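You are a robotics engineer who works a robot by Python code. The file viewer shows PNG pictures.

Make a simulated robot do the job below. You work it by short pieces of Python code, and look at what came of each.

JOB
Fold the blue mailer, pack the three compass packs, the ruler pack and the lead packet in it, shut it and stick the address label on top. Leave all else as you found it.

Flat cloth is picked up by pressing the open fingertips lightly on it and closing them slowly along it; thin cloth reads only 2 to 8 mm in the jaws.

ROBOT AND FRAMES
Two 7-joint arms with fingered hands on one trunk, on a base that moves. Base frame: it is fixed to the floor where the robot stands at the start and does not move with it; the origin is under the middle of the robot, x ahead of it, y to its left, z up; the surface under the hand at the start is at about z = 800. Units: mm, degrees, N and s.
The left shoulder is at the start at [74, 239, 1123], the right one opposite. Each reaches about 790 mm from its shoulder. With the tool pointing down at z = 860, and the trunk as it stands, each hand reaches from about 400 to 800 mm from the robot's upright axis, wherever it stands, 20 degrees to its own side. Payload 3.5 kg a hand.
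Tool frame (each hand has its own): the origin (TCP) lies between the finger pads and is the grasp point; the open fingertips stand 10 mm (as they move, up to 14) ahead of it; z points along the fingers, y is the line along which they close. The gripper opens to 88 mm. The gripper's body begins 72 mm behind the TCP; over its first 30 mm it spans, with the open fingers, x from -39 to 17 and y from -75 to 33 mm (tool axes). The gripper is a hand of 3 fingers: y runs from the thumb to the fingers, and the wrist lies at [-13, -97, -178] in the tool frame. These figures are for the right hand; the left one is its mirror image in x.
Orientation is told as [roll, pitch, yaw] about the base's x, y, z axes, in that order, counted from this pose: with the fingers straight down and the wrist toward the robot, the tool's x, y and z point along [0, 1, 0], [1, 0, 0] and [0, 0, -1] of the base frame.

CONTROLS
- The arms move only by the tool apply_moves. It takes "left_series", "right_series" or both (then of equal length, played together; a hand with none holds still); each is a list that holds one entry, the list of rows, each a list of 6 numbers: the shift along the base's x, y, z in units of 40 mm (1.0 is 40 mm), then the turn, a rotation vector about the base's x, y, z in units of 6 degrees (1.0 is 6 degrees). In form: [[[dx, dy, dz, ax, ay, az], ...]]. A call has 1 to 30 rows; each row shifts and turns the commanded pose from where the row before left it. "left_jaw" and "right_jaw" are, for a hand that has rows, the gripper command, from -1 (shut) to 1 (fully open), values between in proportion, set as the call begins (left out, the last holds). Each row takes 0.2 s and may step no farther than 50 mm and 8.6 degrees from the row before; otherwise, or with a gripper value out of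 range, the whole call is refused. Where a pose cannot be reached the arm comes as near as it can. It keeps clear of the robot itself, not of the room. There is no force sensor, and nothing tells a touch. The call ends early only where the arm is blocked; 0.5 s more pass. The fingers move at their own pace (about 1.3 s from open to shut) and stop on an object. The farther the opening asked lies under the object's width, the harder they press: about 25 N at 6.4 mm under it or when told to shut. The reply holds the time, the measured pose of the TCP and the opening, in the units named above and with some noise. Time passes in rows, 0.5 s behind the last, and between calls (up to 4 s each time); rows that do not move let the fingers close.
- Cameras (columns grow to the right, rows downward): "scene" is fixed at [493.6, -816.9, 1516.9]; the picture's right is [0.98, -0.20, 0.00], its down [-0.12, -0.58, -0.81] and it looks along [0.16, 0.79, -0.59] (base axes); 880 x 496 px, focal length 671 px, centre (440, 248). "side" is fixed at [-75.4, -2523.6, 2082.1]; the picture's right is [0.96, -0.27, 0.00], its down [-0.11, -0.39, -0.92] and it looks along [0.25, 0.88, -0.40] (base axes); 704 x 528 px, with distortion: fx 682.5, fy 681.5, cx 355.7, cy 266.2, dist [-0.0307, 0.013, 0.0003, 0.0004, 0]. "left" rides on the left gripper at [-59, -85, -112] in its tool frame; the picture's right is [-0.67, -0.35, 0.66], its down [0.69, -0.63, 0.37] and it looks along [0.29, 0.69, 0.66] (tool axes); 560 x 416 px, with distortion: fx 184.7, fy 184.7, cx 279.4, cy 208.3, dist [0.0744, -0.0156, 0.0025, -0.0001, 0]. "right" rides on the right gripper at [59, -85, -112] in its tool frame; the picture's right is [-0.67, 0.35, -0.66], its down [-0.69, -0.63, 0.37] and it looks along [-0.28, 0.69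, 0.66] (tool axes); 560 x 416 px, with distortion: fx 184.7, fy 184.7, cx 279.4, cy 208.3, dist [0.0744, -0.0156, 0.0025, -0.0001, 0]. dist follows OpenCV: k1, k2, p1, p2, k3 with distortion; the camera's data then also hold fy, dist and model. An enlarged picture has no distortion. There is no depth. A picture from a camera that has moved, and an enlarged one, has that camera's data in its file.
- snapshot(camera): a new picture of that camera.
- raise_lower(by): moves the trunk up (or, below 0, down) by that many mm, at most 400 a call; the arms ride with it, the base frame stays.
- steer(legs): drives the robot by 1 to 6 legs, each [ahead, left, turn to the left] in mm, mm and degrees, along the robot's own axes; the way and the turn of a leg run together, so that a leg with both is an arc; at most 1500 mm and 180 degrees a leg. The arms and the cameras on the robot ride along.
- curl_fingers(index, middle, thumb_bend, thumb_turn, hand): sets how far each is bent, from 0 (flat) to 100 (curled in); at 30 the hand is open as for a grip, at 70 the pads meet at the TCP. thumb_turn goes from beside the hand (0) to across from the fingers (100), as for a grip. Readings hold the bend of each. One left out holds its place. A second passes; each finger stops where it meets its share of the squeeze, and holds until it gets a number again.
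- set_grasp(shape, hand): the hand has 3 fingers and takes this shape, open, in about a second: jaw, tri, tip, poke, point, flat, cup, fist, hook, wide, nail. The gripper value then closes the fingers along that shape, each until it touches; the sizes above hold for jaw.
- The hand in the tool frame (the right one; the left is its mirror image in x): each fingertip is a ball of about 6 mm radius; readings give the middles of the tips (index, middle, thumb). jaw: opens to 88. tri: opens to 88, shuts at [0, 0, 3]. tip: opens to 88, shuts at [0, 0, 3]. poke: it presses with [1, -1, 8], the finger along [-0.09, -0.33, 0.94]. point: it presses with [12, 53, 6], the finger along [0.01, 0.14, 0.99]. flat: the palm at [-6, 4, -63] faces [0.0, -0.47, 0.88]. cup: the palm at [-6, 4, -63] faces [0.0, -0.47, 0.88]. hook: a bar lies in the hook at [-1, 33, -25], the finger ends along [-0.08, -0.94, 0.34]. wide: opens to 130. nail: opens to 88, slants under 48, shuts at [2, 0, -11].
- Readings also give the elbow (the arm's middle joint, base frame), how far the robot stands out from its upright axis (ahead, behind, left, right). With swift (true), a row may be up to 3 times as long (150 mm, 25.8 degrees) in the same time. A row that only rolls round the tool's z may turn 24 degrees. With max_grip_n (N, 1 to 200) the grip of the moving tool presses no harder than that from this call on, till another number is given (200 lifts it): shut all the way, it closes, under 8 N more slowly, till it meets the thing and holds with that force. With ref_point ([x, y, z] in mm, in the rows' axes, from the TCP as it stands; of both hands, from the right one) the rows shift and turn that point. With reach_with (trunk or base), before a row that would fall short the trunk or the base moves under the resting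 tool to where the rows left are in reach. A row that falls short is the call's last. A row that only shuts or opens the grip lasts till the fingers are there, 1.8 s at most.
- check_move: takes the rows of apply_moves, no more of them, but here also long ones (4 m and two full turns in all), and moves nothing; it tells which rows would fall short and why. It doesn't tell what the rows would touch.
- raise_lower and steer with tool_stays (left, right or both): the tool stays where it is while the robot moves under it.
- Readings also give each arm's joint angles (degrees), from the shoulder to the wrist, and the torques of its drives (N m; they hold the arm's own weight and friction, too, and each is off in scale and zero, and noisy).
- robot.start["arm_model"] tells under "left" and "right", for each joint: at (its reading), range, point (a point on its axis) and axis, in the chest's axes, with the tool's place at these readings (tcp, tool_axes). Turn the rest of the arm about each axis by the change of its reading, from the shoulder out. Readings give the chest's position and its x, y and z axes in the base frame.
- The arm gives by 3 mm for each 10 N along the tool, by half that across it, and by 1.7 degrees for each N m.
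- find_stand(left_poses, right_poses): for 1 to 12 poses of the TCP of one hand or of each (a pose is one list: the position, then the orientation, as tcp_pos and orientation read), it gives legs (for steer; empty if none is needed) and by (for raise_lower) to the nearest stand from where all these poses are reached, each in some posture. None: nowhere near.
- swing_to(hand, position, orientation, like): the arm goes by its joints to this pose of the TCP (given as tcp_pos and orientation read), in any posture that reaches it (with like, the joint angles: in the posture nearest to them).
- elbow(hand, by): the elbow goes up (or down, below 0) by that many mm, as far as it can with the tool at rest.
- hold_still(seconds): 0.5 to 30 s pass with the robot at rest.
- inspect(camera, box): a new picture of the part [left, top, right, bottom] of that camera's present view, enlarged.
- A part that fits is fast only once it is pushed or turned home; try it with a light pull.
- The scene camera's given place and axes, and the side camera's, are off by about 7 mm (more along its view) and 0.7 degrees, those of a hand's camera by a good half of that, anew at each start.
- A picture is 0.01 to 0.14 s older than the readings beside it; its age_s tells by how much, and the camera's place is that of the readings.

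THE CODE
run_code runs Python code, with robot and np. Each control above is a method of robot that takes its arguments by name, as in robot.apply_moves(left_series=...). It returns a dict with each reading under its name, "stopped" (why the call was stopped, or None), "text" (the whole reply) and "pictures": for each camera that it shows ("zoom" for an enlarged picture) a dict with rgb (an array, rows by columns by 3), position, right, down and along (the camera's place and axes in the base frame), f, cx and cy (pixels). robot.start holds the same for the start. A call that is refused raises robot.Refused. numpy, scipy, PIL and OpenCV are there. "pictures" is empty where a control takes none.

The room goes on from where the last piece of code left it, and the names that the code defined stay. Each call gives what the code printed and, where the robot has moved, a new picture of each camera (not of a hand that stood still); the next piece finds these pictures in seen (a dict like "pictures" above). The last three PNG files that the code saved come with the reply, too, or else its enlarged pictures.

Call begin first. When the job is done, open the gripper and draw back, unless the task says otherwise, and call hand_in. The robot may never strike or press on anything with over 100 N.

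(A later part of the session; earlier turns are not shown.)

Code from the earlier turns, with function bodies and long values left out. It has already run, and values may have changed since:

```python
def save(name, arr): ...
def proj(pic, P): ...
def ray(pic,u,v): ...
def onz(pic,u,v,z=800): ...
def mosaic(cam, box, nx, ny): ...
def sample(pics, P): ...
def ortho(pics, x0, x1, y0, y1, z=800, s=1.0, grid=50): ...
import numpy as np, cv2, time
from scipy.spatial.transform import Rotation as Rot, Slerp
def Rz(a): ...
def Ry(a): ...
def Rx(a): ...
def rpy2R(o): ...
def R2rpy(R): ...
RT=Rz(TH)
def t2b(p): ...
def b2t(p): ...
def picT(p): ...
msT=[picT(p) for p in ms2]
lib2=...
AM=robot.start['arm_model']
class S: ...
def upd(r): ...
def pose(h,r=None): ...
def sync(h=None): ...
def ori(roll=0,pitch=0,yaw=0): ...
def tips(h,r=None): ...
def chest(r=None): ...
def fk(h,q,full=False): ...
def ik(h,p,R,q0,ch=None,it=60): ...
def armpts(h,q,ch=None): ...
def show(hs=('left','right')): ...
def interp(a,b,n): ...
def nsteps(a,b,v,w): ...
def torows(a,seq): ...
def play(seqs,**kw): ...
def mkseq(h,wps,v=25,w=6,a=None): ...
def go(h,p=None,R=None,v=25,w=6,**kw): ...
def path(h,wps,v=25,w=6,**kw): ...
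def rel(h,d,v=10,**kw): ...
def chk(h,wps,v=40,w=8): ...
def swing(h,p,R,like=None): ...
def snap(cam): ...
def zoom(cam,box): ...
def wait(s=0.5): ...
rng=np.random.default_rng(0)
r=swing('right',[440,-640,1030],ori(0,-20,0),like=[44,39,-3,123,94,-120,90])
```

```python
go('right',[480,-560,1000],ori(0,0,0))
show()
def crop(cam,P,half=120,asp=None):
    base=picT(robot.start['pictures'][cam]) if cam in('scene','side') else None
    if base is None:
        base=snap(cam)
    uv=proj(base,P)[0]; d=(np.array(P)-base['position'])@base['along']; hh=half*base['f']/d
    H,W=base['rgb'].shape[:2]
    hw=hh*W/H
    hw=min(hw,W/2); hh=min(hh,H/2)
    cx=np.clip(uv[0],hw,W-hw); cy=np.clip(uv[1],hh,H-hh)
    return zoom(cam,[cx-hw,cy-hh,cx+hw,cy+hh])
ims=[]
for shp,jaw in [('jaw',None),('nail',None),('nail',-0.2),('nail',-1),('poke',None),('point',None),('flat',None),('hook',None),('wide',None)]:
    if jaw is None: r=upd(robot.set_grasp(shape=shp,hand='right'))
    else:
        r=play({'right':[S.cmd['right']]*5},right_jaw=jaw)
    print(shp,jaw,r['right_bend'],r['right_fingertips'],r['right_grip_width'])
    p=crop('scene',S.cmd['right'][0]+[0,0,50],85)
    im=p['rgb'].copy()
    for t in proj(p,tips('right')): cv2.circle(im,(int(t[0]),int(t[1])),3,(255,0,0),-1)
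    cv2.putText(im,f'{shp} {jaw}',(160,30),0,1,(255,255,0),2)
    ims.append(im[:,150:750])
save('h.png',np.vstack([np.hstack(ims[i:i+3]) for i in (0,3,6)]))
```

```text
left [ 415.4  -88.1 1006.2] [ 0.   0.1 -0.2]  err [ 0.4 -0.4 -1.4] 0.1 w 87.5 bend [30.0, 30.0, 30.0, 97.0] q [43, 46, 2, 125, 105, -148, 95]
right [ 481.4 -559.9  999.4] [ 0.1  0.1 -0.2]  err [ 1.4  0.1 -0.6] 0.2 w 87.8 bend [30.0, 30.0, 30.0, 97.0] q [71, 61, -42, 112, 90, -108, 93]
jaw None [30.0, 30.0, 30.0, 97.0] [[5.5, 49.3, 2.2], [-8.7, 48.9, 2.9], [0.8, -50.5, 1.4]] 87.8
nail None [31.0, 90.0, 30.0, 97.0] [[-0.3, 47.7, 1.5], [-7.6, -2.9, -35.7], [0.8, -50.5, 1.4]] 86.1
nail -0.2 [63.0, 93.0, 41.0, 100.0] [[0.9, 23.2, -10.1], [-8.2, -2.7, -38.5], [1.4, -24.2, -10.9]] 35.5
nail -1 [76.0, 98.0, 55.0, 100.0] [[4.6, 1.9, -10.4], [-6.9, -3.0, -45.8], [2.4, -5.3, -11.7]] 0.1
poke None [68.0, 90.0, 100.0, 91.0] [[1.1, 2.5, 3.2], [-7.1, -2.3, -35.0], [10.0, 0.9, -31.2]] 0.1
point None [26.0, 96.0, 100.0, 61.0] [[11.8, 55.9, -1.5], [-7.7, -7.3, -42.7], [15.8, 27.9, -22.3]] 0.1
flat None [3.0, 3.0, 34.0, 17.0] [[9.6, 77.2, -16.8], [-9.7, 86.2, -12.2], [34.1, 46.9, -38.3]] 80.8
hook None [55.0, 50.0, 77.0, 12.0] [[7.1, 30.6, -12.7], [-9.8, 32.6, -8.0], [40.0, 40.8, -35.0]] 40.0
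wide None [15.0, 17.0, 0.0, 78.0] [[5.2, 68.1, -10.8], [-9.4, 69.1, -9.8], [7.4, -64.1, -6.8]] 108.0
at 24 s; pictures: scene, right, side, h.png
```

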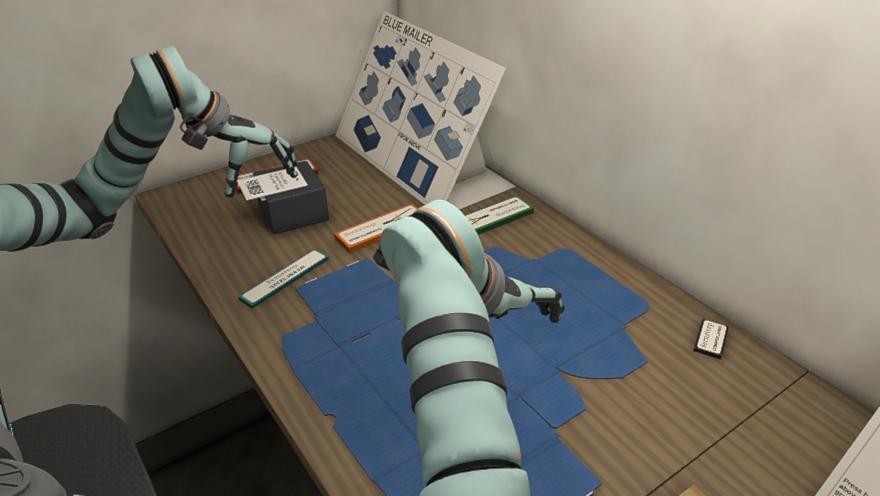

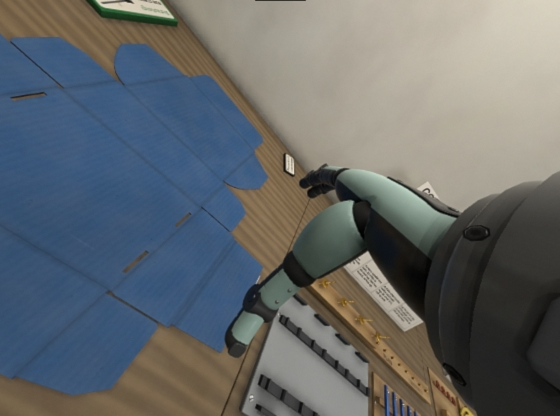

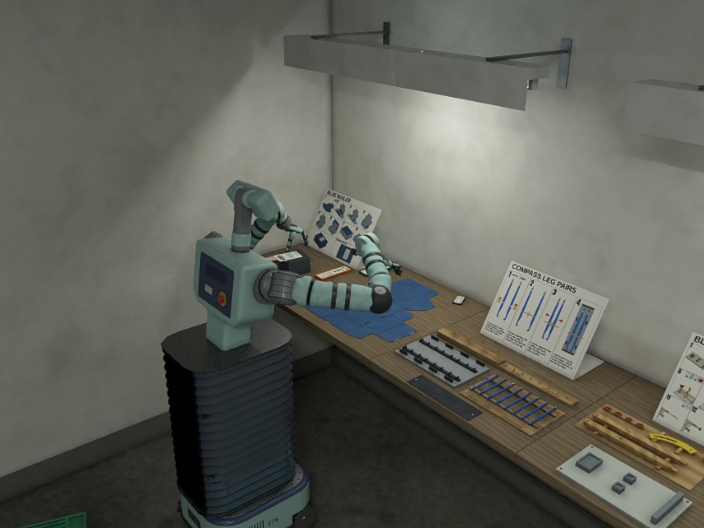

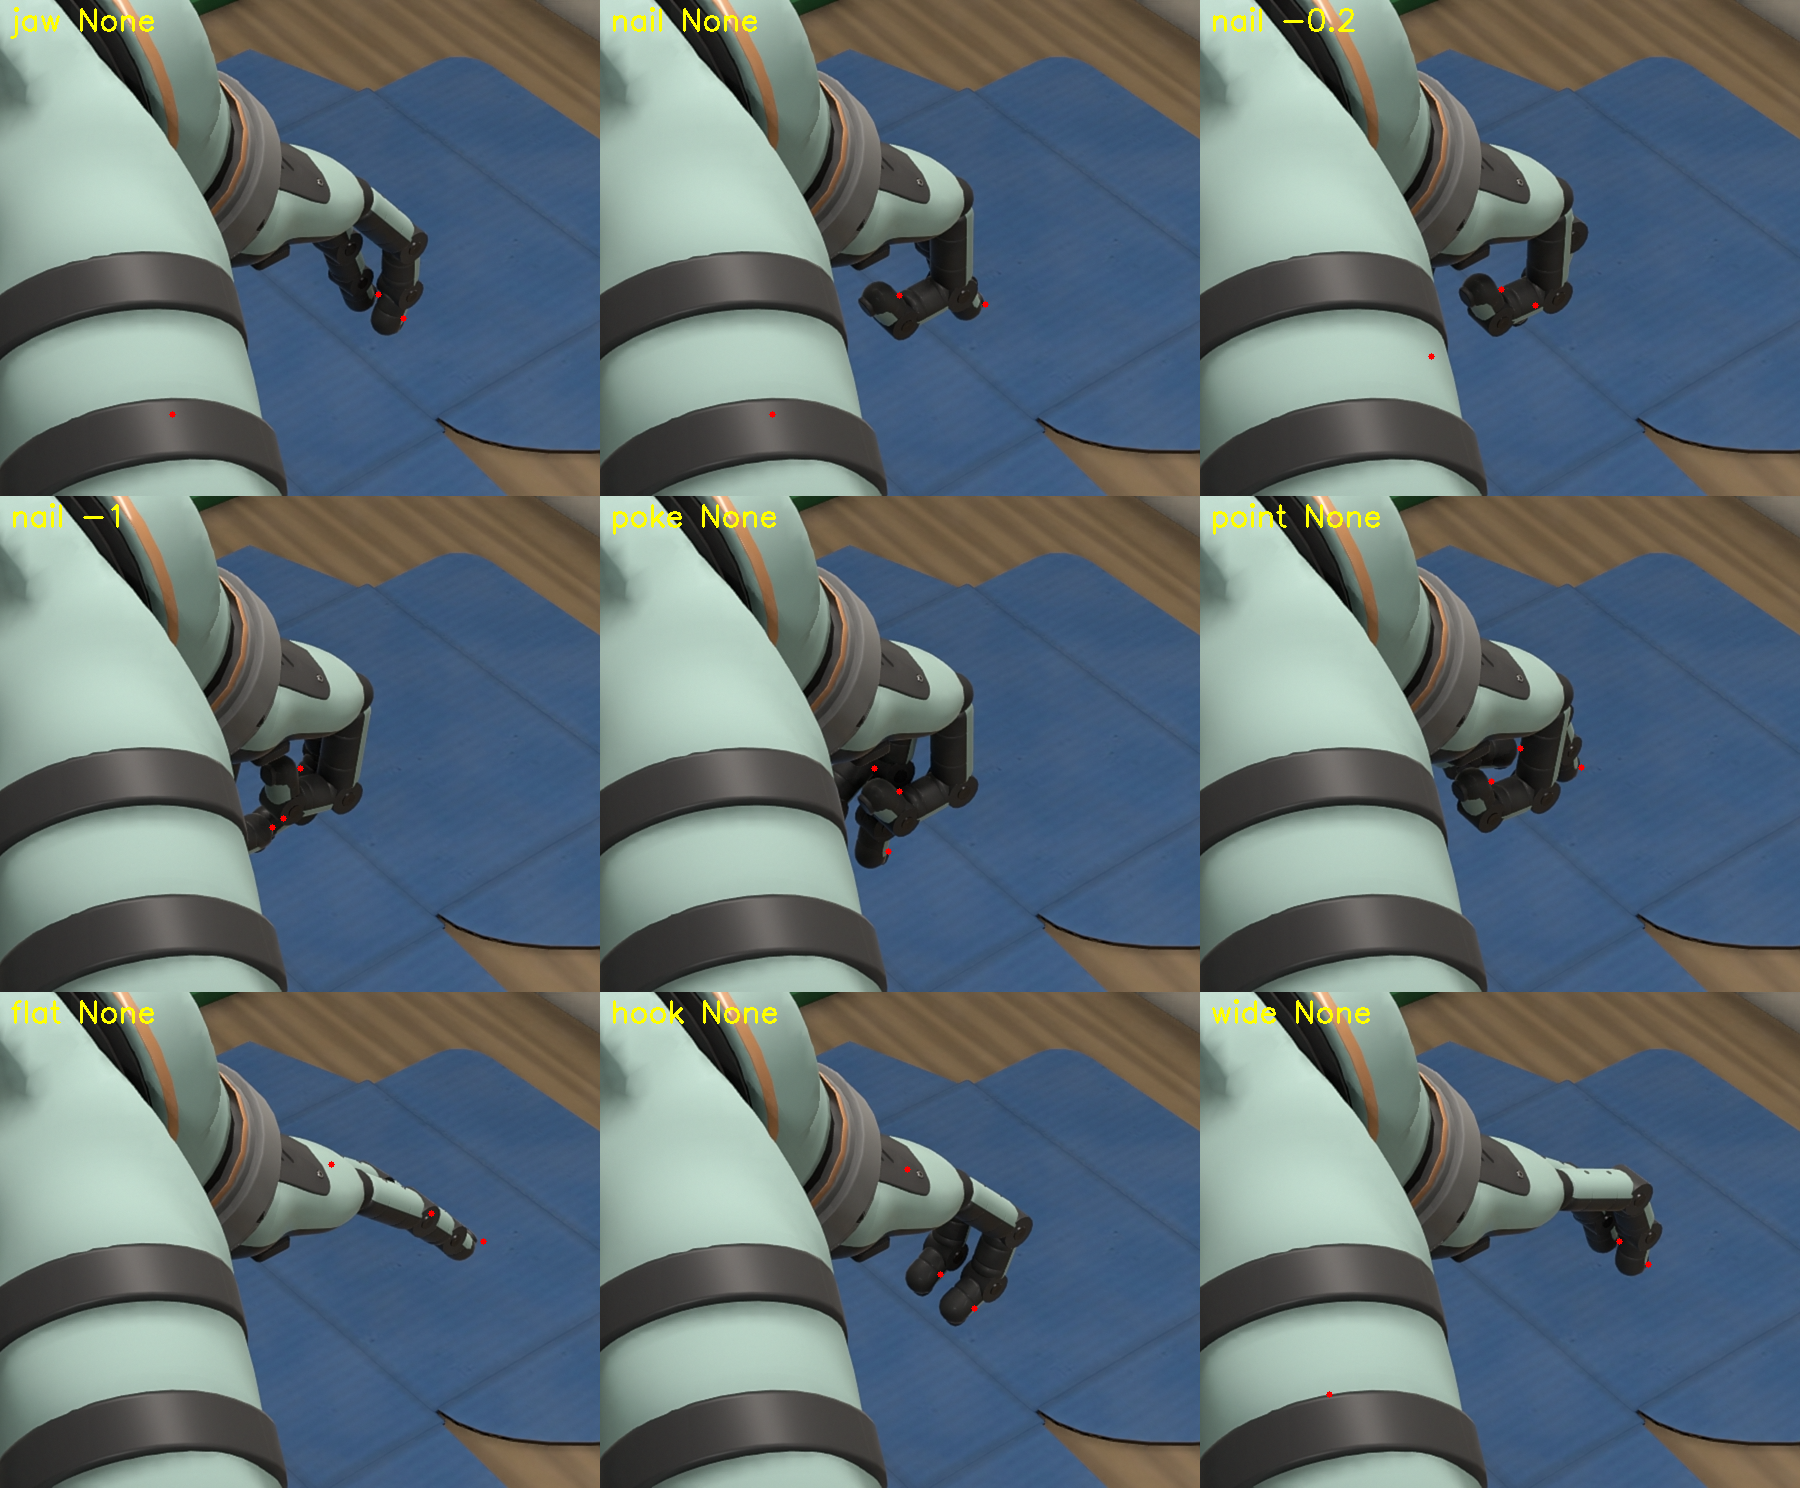

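```python
upd(robot.set_grasp(shape='poke',hand='right')); upd(robot.set_grasp(shape='poke',hand='left'))
def mos(cam,nx=2,ny=2,box=None):
    H,W=robot.start['pictures'][cam]['rgb'].shape[:2]
    l,t,r_,b=box or [0,0,W,H]; out=[]
    for i in range(nx):
        for j in range(ny):
            out.append(zoom(cam,[max(0,l+(r_-l)*i/nx-6),max(0,t+(b-t)*j/ny-5),min(W,l+(r_-l)*(i+1)/nx+6),min(H,t+(b-t)*(j+1)/ny+5)]))
    return out
views=[]
go('left',[430,-120,1020],ori(0,0,0))
for p,o in [([520,-520,980],(0,0,20)),([560,-420,930],(0,10,50)),([430,-500,900],(0,0,10)),([600,-600,950],(0,0,60)),([470,-640,900],(-20,0,30))]:
    t=chk('right',[(p,ori(*o))]); 
    try:
        go('right',p,ori(*o),v=35,w=7)
    except Exception as e: print(e,t)
    wait(0.5); show(['right'])
    views.append(('right',mos('right',2,2,[0,0,420,416])))
go('right',[400,-760,1000],ori(0,-10,0),v=35)
for p,o in [([520,-230,980],(0,0,-20)),([560,-330,930],(0,10,-50)),([430,-260,900],(0,0,-10)),([600,-180,950],(0,0,-60)),([470,-140,920],(20,0,-30))]:
    t=chk('left',[(p,ori(*o))]); 
    try:
        go('left',p,ori(*o),v=35,w=7)
    except Exception as e: print(e,t)
    wait(0.5); show(['left'])
    views.append(('left',mos('left',2,2,[140,0,560,416])))
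go('left',[430,-100,1020],ori(0,0,0),v=35)
ims=[ortho(v[1],300,900,-700,-60,802,0.55,0) for v in views]
save('o.png',np.vstack([np.hstack(ims[:5]),np.hstack(ims[5:])]))
```

```text
right [ 519.4 -520.6  980.9] [ 0.3  0.  19.9]  err [-0.6 -0.6  0.9] 0.3 w 0.0 bend [71.0, 93.0, 100.0, 100.0] q [70, 51, -39, 100, 87, -95, 62]
right [ 562.1 -418.3  930.2] [ 0.  10.  50.1]  err [2.1 1.7 0.2] 0.1 w 0.0 bend [71.0, 93.0, 100.0, 100.0] q [80, 28, -43, 63, 95, -93, 20]
right [ 427.8 -498.7  900.3] [0.  0.  9.8]  err [-2.2  1.3  0.3] 0.2 w 0.0 bend [71.0, 93.0, 100.0, 100.0] q [58, 52, -46, 122, 73, -103, 92]
right [ 599.6 -600.   949.5] [ 0.2 -0.2 60. ]  err [-0.4  0.  -0.5] 0.3 w 0.0 bend [71.0, 93.0, 100.0, 100.0] q [75, 43, -31, 51, 113, -94, -19]
right [ 468.2 -637.8  900.5] [-19.8  -0.1  30.4]  err [-1.8  2.2  0.5] 0.5 w 0.0 bend [71.0, 93.0, 100.0, 100.0] q [46, 66, -35, 116, 69, -82, 41]
left [ 521.2 -232.5  982.8] [ -0.1   0.  -20. ]  err [ 1.2 -2.5  2.8] 0.1 w 0.0 bend [72.0, 93.0, 100.0, 100.0] q [60, 27, -13, 98, 78, -124, 60]
left [ 559.3 -333.5  932.4] [ -0.3  10.2 -50.1]  err [-0.7 -3.5  2.4] 0.4 w 0.0 bend [72.0, 93.0, 100.0, 100.0] q [74, 14, -19, 62, 79, -110, 21]
left [ 427.8 -261.1  901.6] [ -0.3  -0.1 -10. ]  err [-2.2 -1.1  1.6] 0.3 w 0.0 bend [72.0, 93.0, 100.0, 100.0] q [42, 21, -21, 120, 66, -132, 81]
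left [ 599.1 -178.8  950.9] [ -0.1  -0.1 -60. ]  err [-0.9  1.2  0.9] 0.1 w 0.0 bend [72.0, 93.0, 100.0, 100.0] q [72, 28, -6, 54, 93, -108, -10]
left [ 468.9 -143.4  920.8] [ 19.9  -0.2 -29.9]  err [-1.1 -3.4  0.8] 0.2 w 0.0 bend [72.0, 93.0, 100.0, 100.0] q [40, 36, -12, 117, 68, -117, 39]
at 54 s; pictures: scene, right, left, side, o.png
```

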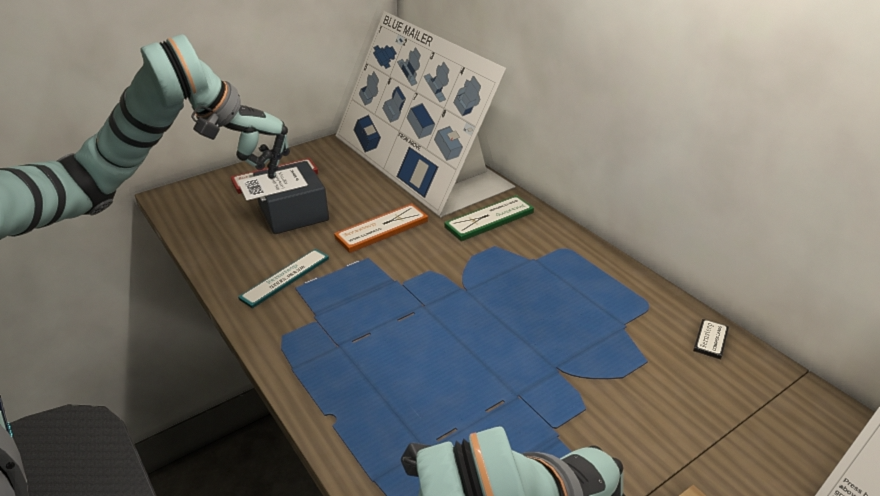

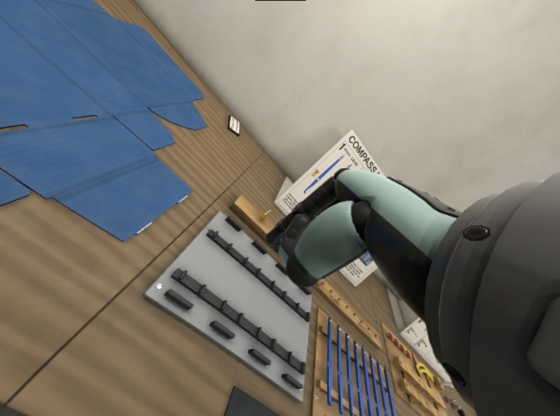

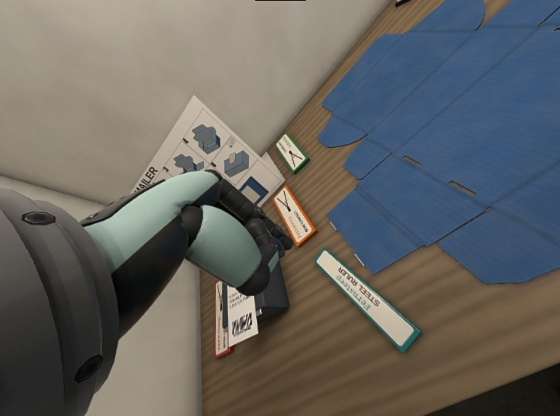

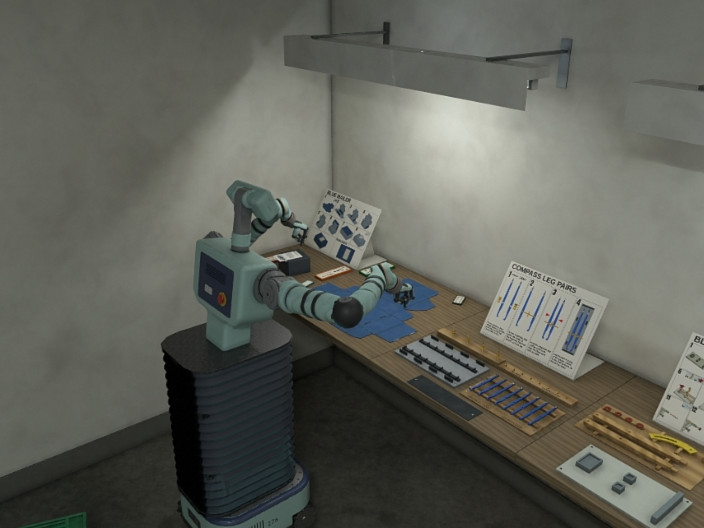

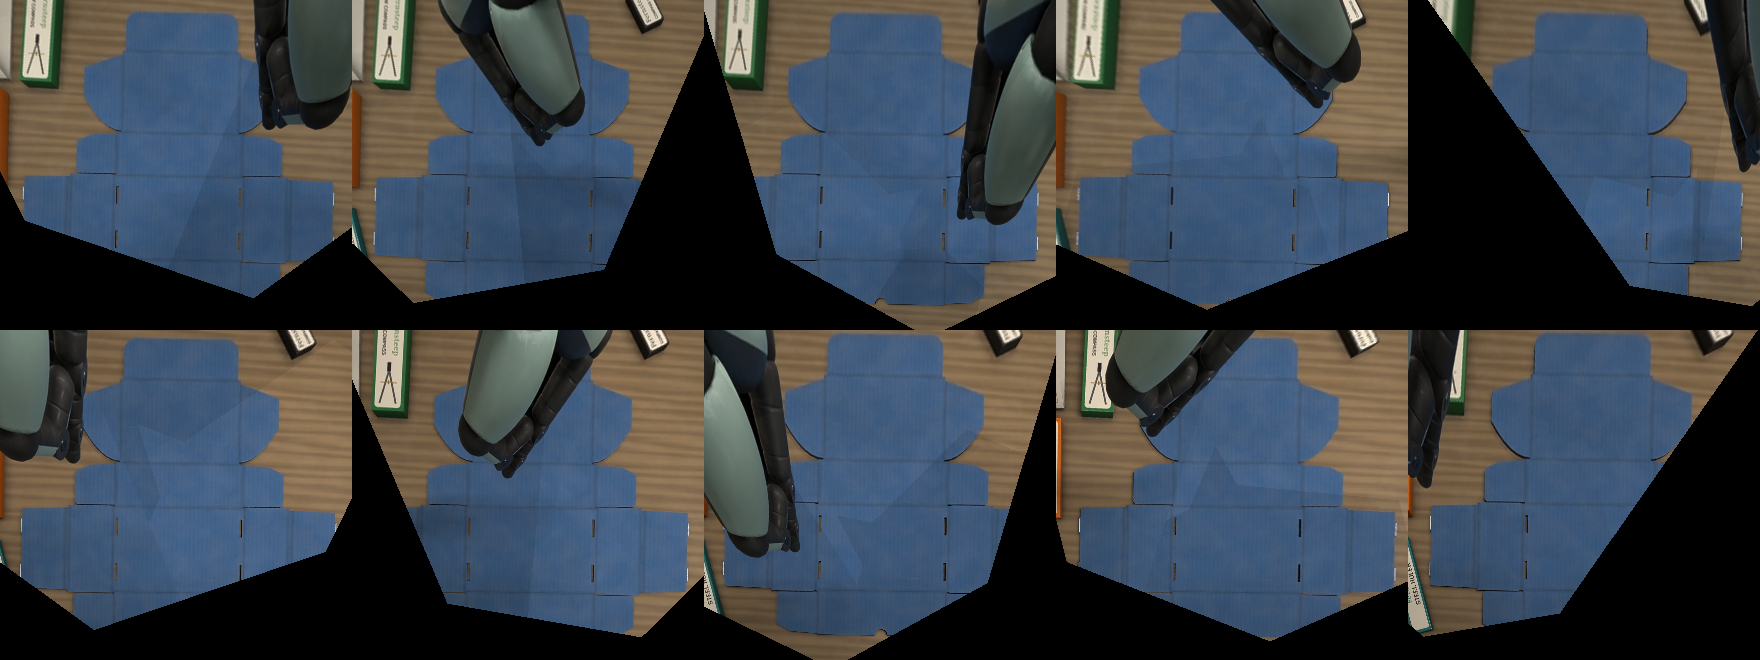

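```python
from scipy.optimize import least_squares
X0,X1,Y0,Y1,SS=280,920,-720,-40,2.0
def px2t(c,r_): return np.array([X1-r_/SS, Y1-c/SS,802.])
def t2px(u,v): return (Y1-v)*SS,(X1-u)*SS
def feat(img):
    f=img.astype(np.float32); s=f.sum(-1)+1
    bl=((f[...,2]-f[...,0])/s>0.12)&(s>140)
    return cv2.GaussianBlur(bl.astype(np.float32),(0,0),1.2), img.sum(-1)>0
sideZ=mos('side',2,2,[290,265,450,350])
allv=[('scene',msT)]+views+[('side',sideZ)]
ors=[ortho(v[1],X0,X1,Y0,Y1,802,SS,0) for v in allv]
fs=[feat(o) for o in ors]
LM=[(532,-270),(451,-271),(532,-492),(452,-493),(562,-102),(420,-103),(563,-661),(340,-383),(630,-195),(631,-568),(767,-204),(767,-557),(795,-273),(795,-488),(865,-283),(865,-476),(412,-196),(568,-190),(570,-572),(648,-265),(648,-495),(345,-210),(713,-206),(713,-556)]
obs=[]
for li,(u,v) in enumerate(LM):
    c,r_=map(int,t2px(u,v)); hw=44; sr=36
    T=fs[0][0][r_-hw:r_+hw,c-hw:c+hw]
    obs.append((0,li,px2t(c,r_)))
    for vi in range(1,len(allv)):
        a,b=max(0,r_-hw-sr),max(0,c-hw-sr)
        I=fs[vi][0][a:r_+hw+sr,b:c+hw+sr]
        if not fs[vi][1][r_-hw:r_+hw,c-hw:c+hw].all(): continue
        m=cv2.matchTemplate(I,T,cv2.TM_CCOEFF_NORMED); _,mx,_,loc=cv2.minMaxLoc(m)
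        if mx>0.85 or (li<4 and mx>0.7): obs.append((vi,li,px2t(b+loc[0]+hw,a+loc[1]+hw)))
print(len(obs),[sum(o[0]==vi for o in obs) for vi in range(len(allv))])
cams=['scene','left','right','side']
def cR(p): return np.stack([p['right'],p['down'],p['along']],1)
def res(x,ret=False):
    out=[]; z=x[24]; L=x[25:].reshape(-1,2)
    for vi,li,P in obs:
        nm,ps=allv[vi]; k=cams.index(nm); p=ps[0]; Rc=cR(p)
        d=Rc.T@(P-p['position']); 
        o=p['position']+Rc@x[6*k:6*k+3]; d=Rc@Rot.from_rotvec(np.radians(x[6*k+3:6*k+6])).apply(d); d/=np.linalg.norm(d)
        w=np.r_[L[li],z]-o; e=w-d*(w@d)
        out.append(e/(2 if nm=='side' else 0.7))
    if ret: return np.array(out)
    pr=np.r_[x[0:3]/7,x[3:6]/0.7,x[6:9]/3,x[9:12]/0.35,x[12:15]/3,x[15:18]/0.35,x[18:21]/7,x[21:24]/0.7]
    return np.r_[np.ravel(out),pr]
x0=np.r_[np.zeros(24),802,np.ravel(LM)]
sol=least_squares(res,x0,loss='soft_l1')
x=sol.x
np.set_printoptions(precision=2)
print(x[:24].reshape(4,6),x[24]); e=np.linalg.norm(res(x,True),axis=1)*0.7; print(np.median(e),np.percentile(e,90))
print((x[25:].reshape(-1,2)-np.array(LM)).T)
np.set_printoptions(precision=1)
```

```text
195 [24, 16, 17, 16, 16, 12, 18, 14, 18, 16, 15, 13]
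[[ 3.84 -2.95  4.44 -0.01  0.41  1.15]
 [ 0.51  0.82  0.92  0.22  0.26  0.19]
 [-1.45  0.21 -5.48  0.02  0.26  0.01]
 [-1.26 -0.58  1.48 -0.02  0.16 -0.06]] 804.5594926011664
0.5547504116908141 1.0128111050097506
[[  9.87  10.52   4.85   5.77  12.88  14.52   0.76   8.83  10.02   2.24   7.99   0.25   6.94   0.99   4.55   0.56  12.43  11.31   2.58   9.19   3.52  12.22
    8.62   1.76]
 [ -2.43  -0.1   -2.82  -0.73  -2.36   1.23  -3.12   2.07  -4.82  -4.71  -8.92  -7.69 -10.03  -8.78 -11.36 -10.12   1.49  -3.54  -3.58  -6.16  -5.94   2.79
   -8.14  -6.88]]
at 54 s; pictures: 137_zoom.png, 138_zoom.png, 139_zoom.png
```

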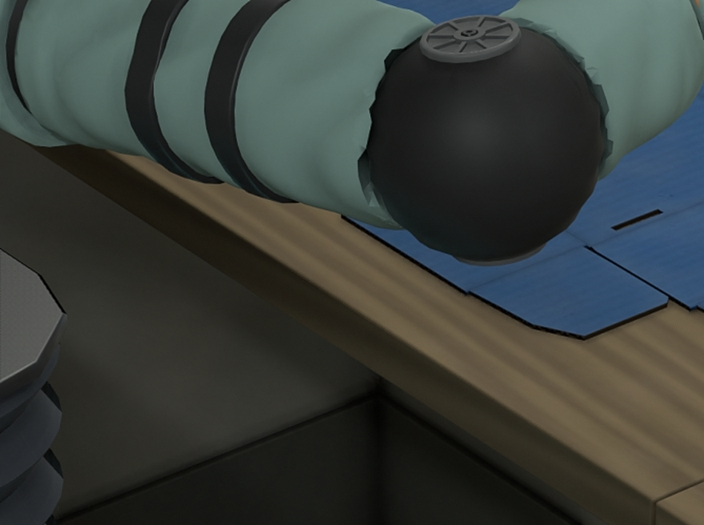

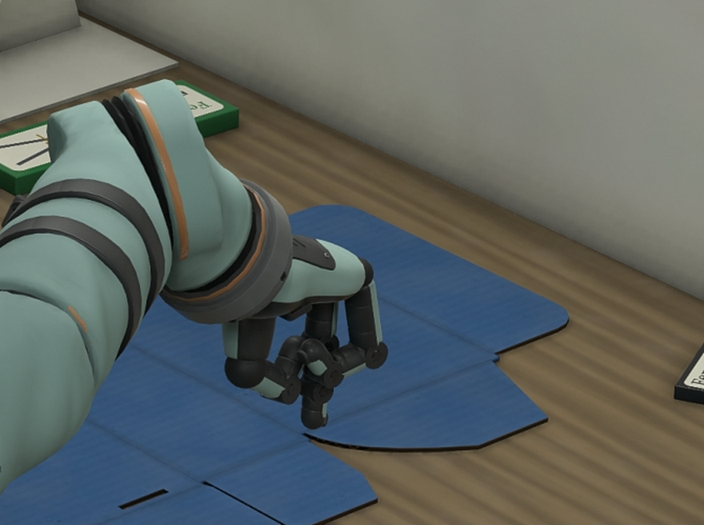

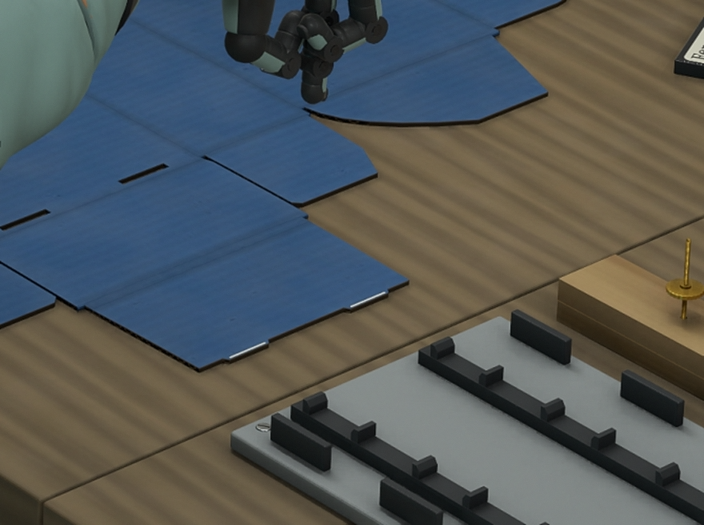

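```python
CAL={c:x[6*k:6*k+6].copy() for k,c in enumerate(cams)}
def calib(p,cam):
    q=dict(p); Rc=cR(p); c=CAL[cam]
    q['position']=p['position']+Rc@c[:3]; Rn=Rc@Rot.from_rotvec(np.radians(c[3:])).as_matrix()
    q['right'],q['down'],q['along']=Rn.T; q['cam']=cam
    return q
def snap(cam): return calib(picT(robot.snapshot(camera=cam)['pictures'][cam]),cam)
def zoom(cam,box): return calib(picT(robot.inspect(camera=cam,box=[int(x) for x in box])['pictures']['zoom']),cam)
FIX={c:calib(picT(robot.start['pictures'][c]),c) for c in ('scene','side')}
def crop(cam,P,half=120):
    base=FIX[cam] if cam in FIX else snap(cam)
    uv=proj(base,P)[0]; d=(np.array(P)-base['position'])@base['along']; hh=half*base['f']/d
    H,W=base['rgb'].shape[:2]
    hw=hh*W/H
    hw=min(hw,W/2); hh=min(hh,H/2)
    cx=np.clip(uv[0],hw,W-hw); cy=np.clip(uv[1],hh,H-hh)
    return zoom(cam,[cx-hw,cy-hh,cx+hw,cy+hh])
msC=[calib(p,'scene') for p in msT]
o=ortho(msC+[calib(p,'right') for p in views[3][1]][:0],270,960,-720,-60,804.3,2,50)
save('o.png',o)
ms3=mos('scene',2,2,[200,130,560,320])
save('o2.png',ortho(ms3,270,960,-200,400,812,1.3,50))
```

```text
at 54 s; pictures: o.png, o2.png
```

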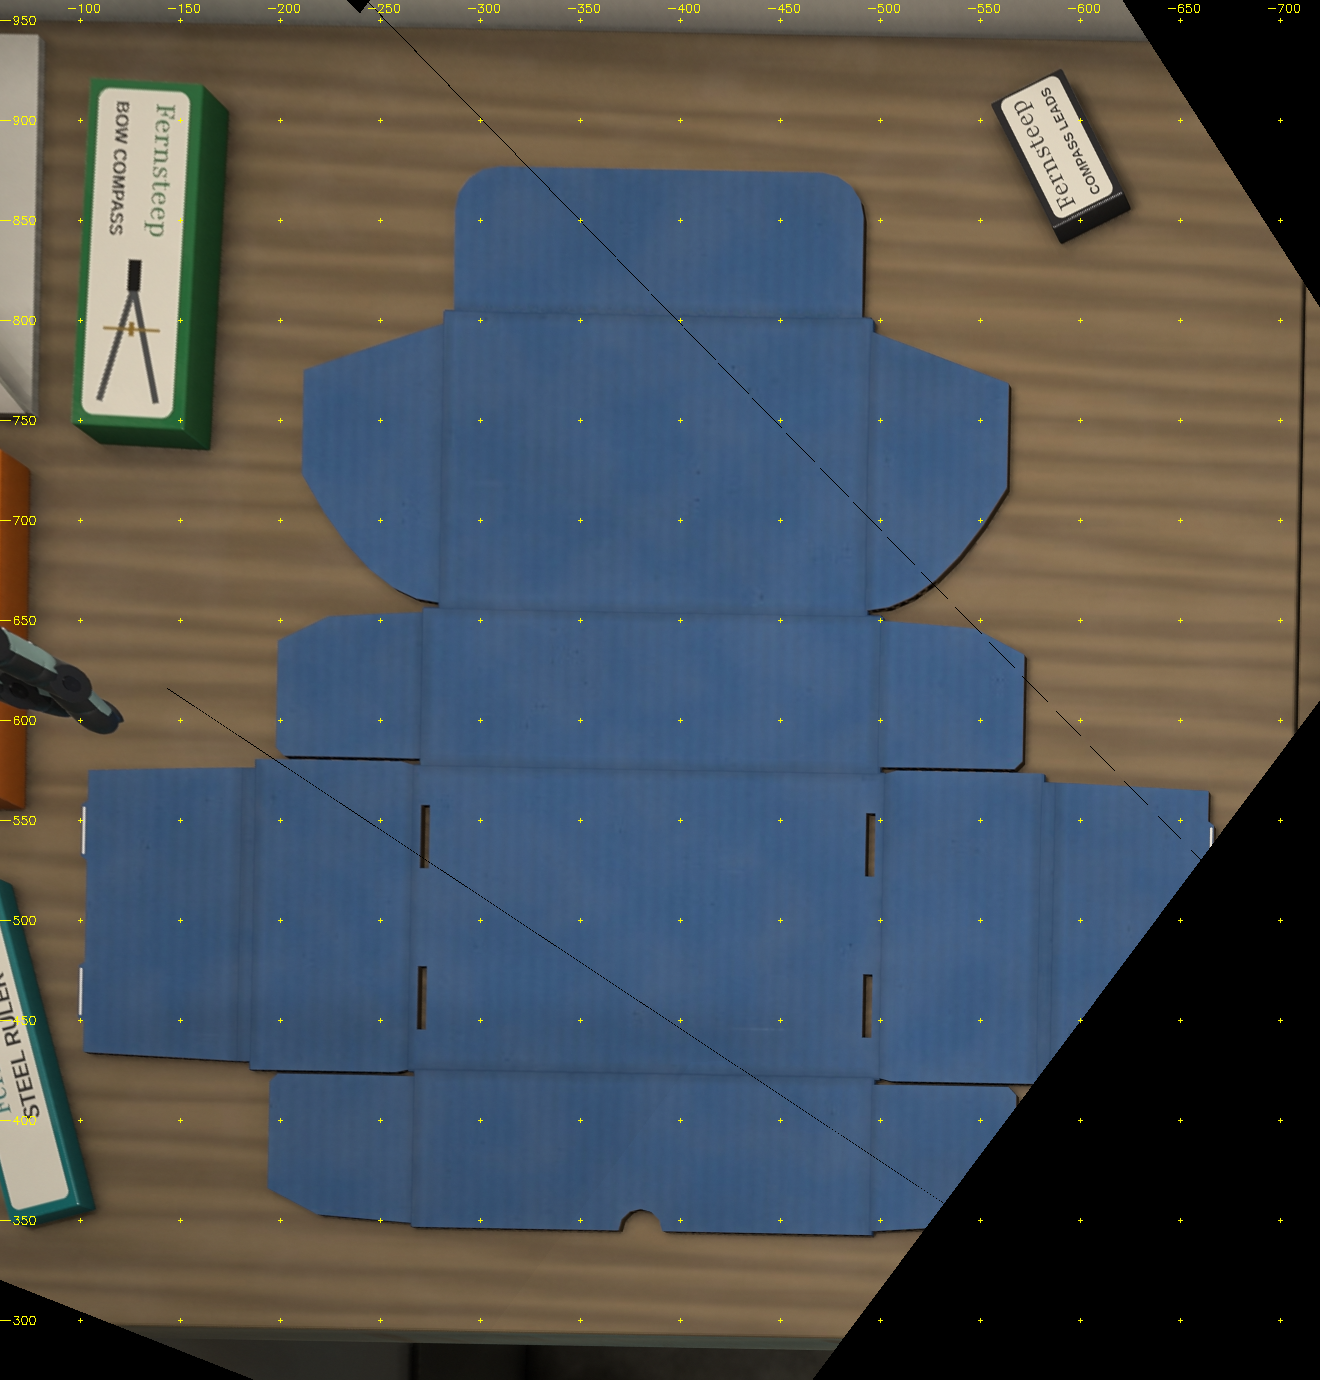

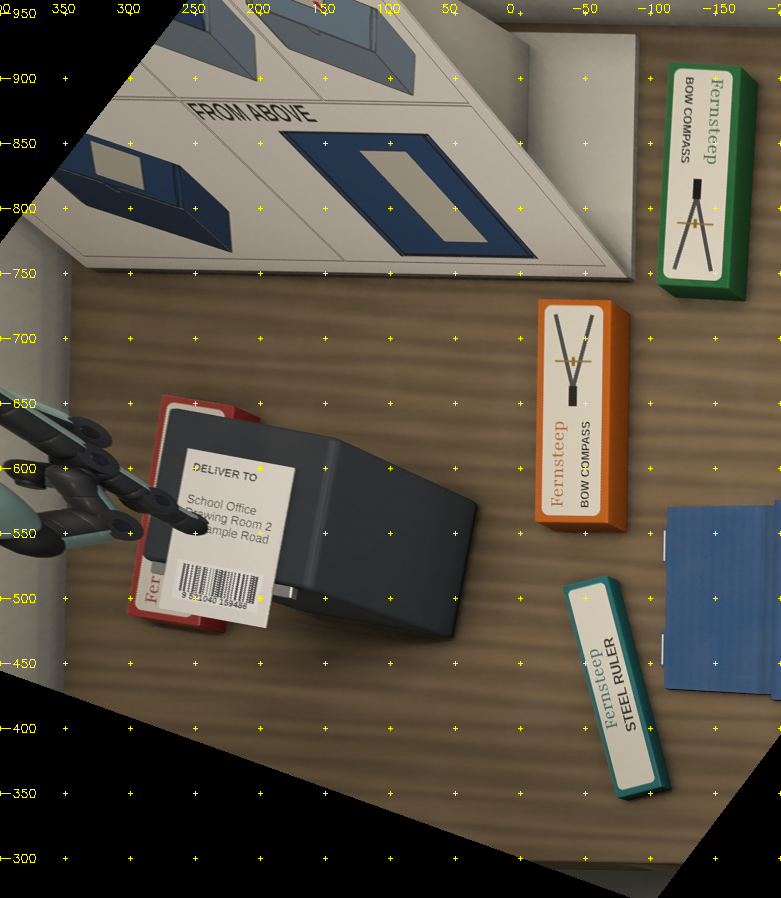

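```python
go('right',[380,-800,930],ori(0,-20,0),v=35)
go('left',[480,-380,1000],ori(0,0,-20),v=35)
ims=[]
for shp,jaw in [('jaw',None),('jaw',-1),('nail',-0.1),('nail',-1),('poke',None),('point',None)]:
    r=upd(robot.set_grasp(shape=shp,hand='left'))
    if jaw is not None: r=play({'left':[S.cmd['left']]*7},left_jaw=jaw)
    print(shp,jaw,r['left_bend'],r['left_fingertips'],r['left_grip_width'])
    p=crop('scene',S.cmd['left'][0]+[0,0,45],75)
    im=p['rgb'].copy()
    for t in proj(p,tips('left')): cv2.circle(im,(int(t[0]),int(t[1])),2,(255,0,0),-1)
    cv2.putText(im,f'{shp} {jaw}',(160,30),0,1,(255,255,0),2)
    ims.append(np.clip(255*(im[:,150:750]/255.)**0.7,0,255).astype(np.uint8))
save('h.png',np.vstack([np.hstack(ims[i:i+3]) for i in (0,3)]))
show()
```

```text
jaw None [32.0, 33.0, 33.0, 98.0] [[-4.3, 47.3, 3.3], [9.1, 46.0, 4.0], [0.1, -48.2, 2.6]] 81.6
jaw -1 [47.0, 74.0, 73.0, 100.0] [[-5.0, 28.9, 6.0], [8.7, -5.1, 0.2], [-2.1, 15.9, -6.5]] 13.4
nail -0.1 [60.0, 93.0, 39.0, 100.0] [[0.4, 25.9, -10.2], [7.1, -3.4, -41.3], [0.2, -25.9, -12.0]] 40.5
nail -1 [77.0, 100.0, 55.0, 100.0] [[-3.9, 2.1, -10.8], [7.2, -2.8, -48.2], [-1.3, -6.3, -12.7]] 0.0
poke None [66.0, 90.0, 100.0, 93.0] [[-1.6, 5.1, 3.8], [8.2, -2.7, -35.5], [-10.2, 0.4, -32.2]] 0.0
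point None [26.0, 98.0, 98.0, 64.0] [[-11.9, 56.0, -1.1], [7.9, -5.1, -45.8], [-15.1, 28.1, -23.0]] 0.0
left [ 478.1 -378.6 1002.6] [ -0.1   0.  -20.1]  err [-1.9  1.4  2.6] 0.1 w 0.0 bend [26.0, 98.0, 98.0, 64.0] q [71, 16, -29, 97, 78, -129, 83]
right [ 381.2 -798.4  929.6] [ -0.2 -19.9   0.1]  err [ 1.2  1.6 -0.4] 0.2 w 0.0 bend [71.0, 93.0, 100.0, 100.0] q [-16, 74, 21, 125, 61, -51, 49]
at 79 s; pictures: scene, right, left, side, h.png
```

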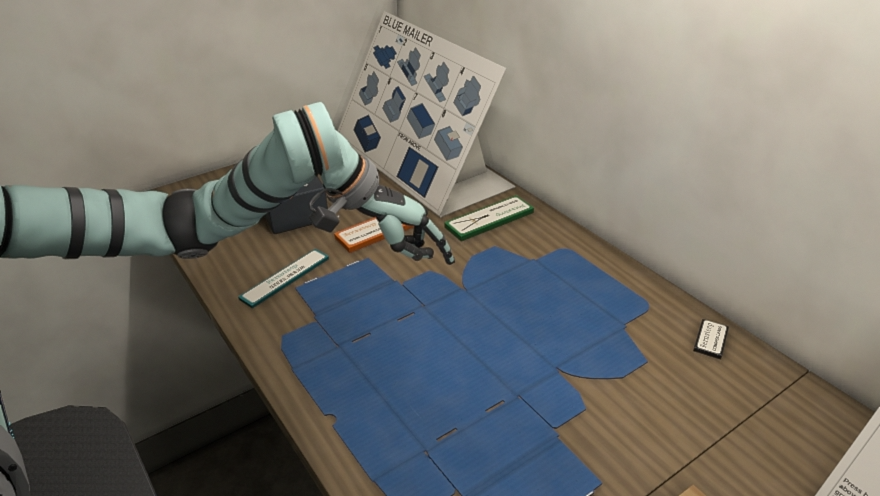

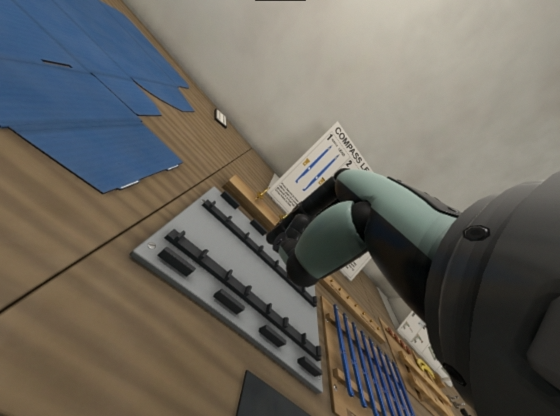

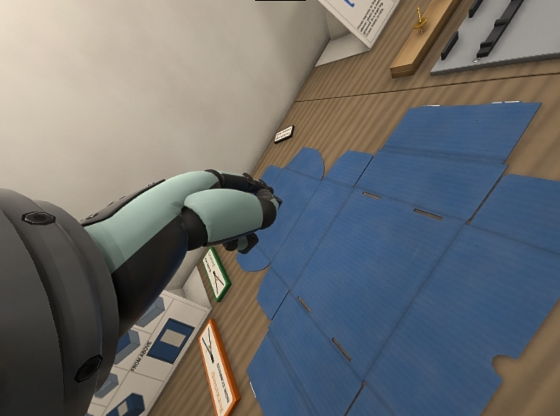

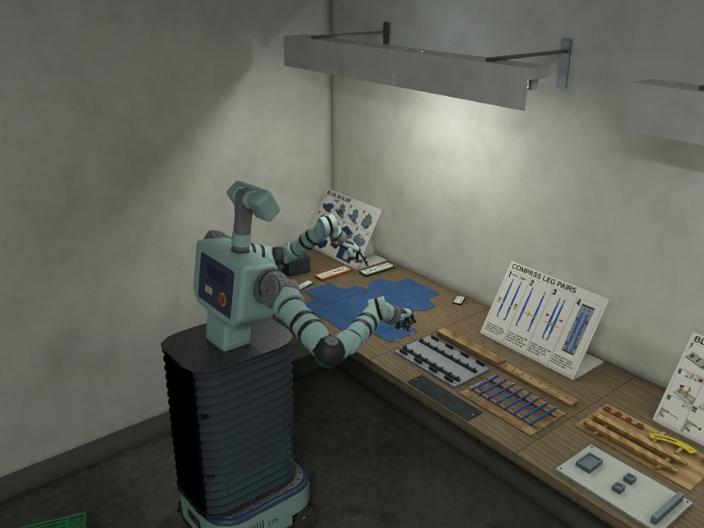

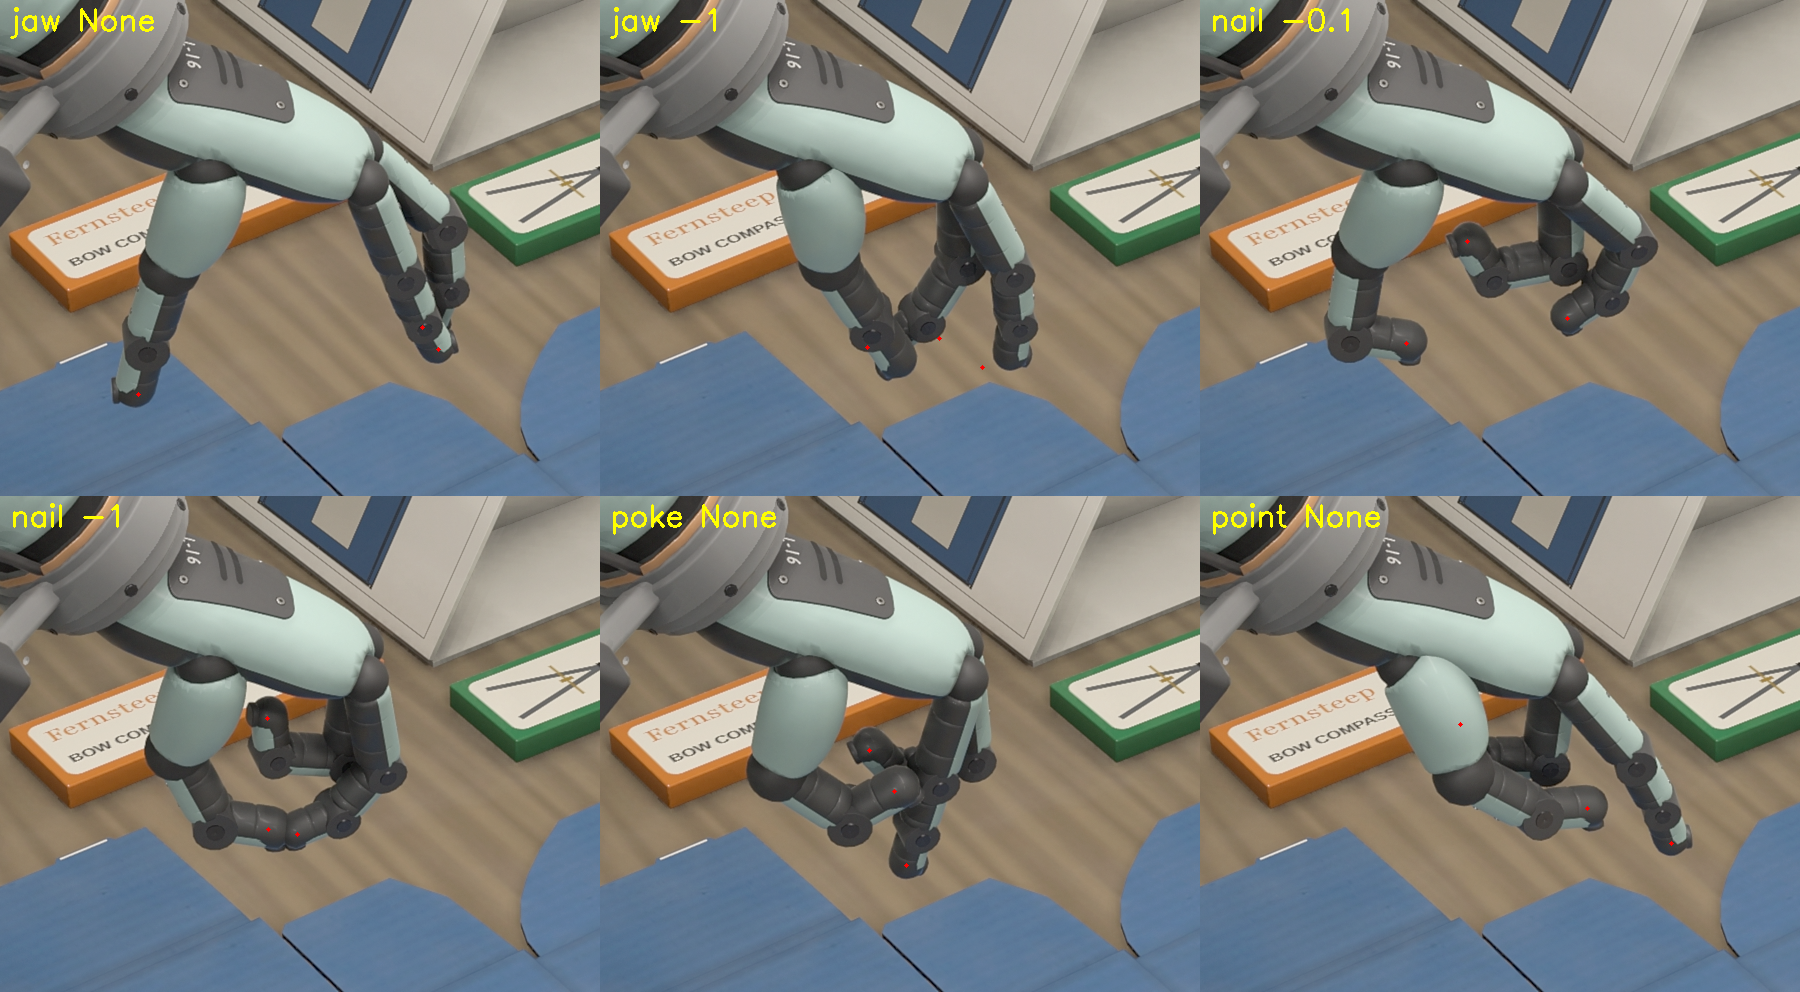

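```python
def fine(h,p=None,R=None,tol=0.7,n=3,v=25,w=6,**kw):
    p=np.array(p,float); R=S.cmd[h][1] if R is None else R
    go(h,p,R,v,w,**kw)
    for i in range(n):
        e=pose(h)[0]-p
        if np.linalg.norm(e)<tol: break
        go(h,S.cmd[h][0]-e,None)
    return pose(h)[0]-p
def shape(h,s,n=1):
    r=upd(robot.set_grasp(shape=s,hand=h)); 
    if n: r=wait(n*0.5)
    return r
shape('left','poke',2)
print(S.r['left_fingertips'])
go('left',[520,-330,900],ori(0,0,-60),v=30)
print(fine('left',[520,-330,822],v=15))
for i in range(13):
    r=rel('left',[0,0,-1.2])
    print(round(S.cmd['left'][0][2],1),pose('left')[0],tips('left')[0],r['left_fingertips'][0],r['left_joint torques'])
    if pose('left')[0][2]-S.cmd['left'][0][2]>5: break
```

```text
[[-1.7, 0.4, 2.8], [7.0, -3.1, -39.3], [-4.5, -2.3, -35.0]]
[-0.1 -1.8 -0.3]
819.2 [ 519.5 -330.8  819.6] [ 518.2 -332.   816.8] [-1.7, 0.4, 2.8] [13.35, 2.1, 2.86, 4.46, 0.25, 0.26, -0.09]
818.0 [ 519.1 -330.3  819.3] [ 517.9 -331.5  816.5] [-1.7, 0.4, 2.8] [14.06, 1.68, 2.89, 3.96, 0.2, 0.33, -0.09]
816.8 [ 521.2 -331.6  818.5] [ 519.9 -332.9  815.7] [-1.7, 0.4, 2.8] [14.31, 2.02, 2.62, 3.95, 0.25, 0.31, -0.02]
815.6 [ 520.4 -331.   817.5] [ 519.1 -332.2  814.7] [-1.7, 0.4, 2.8] [13.86, 1.65, 2.77, 4.11, 0.2, 0.31, 0.02]
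814.4 [ 520.4 -330.1  816.5] [ 519.1 -331.3  813.7] [-1.7, 0.4, 2.8] [13.74, 1.71, 2.93, 3.95, 0.27, 0.35, -0.03]
813.2 [ 519.5 -330.5  815.6] [ 518.2 -331.7  812.8] [-1.7, 0.4, 2.8] [13.48, 1.85, 2.77, 4.12, 0.22, 0.35, 0.02]
812.0 [ 518.4 -329.7  812.9] [ 517.2 -330.9  810.1] [-1.7, 0.4, 2.8] [13.48, 2.63, 2.61, 4.1, 0.25, 0.33, -0.02]
810.8 [ 518.9 -330.8  812.6] [ 517.7 -332.   809.8] [-1.7, 0.4, 2.8] [13.98, 1.96, 2.52, 3.91, 0.23, 0.34, 0.0]
809.6 [ 518.8 -330.4  812.1] [ 517.5 -331.6  809.3] [-1.7, 0.4, 2.8] [11.99, 3.16, 2.53, 3.54, -0.04, -0.09, -0.08]
808.4 [ 519.5 -330.2  810.6] [ 517.3 -330.7  808.1] [-2.2, -0.7, 2.5] [10.95, 1.75, 1.91, 2.63, -0.1, -0.11, -0.09]
807.2 [ 518.9 -331.   810.3] [ 517.9 -332.3  807.6] [-1.6, 0.6, 2.7] [11.18, 2.88, 1.74, 2.09, -0.42, -0.27, -0.2]
806.0 [ 519.3 -331.5  810.1] [ 516.9 -331.6  808.4] [-2.1, -1.1, 1.7] [10.4, 2.98, 1.48, 1.88, -0.74, -0.4, -0.17]
804.8 [ 518.7 -331.4  811.3] [ 516.4 -331.6  809.6] [-2.1, -1.1, 1.7] [8.75, 3.15, 0.9, 1.46, -0.4, -0.64, -0.08]
at 93 s; pictures: scene, left, side
```

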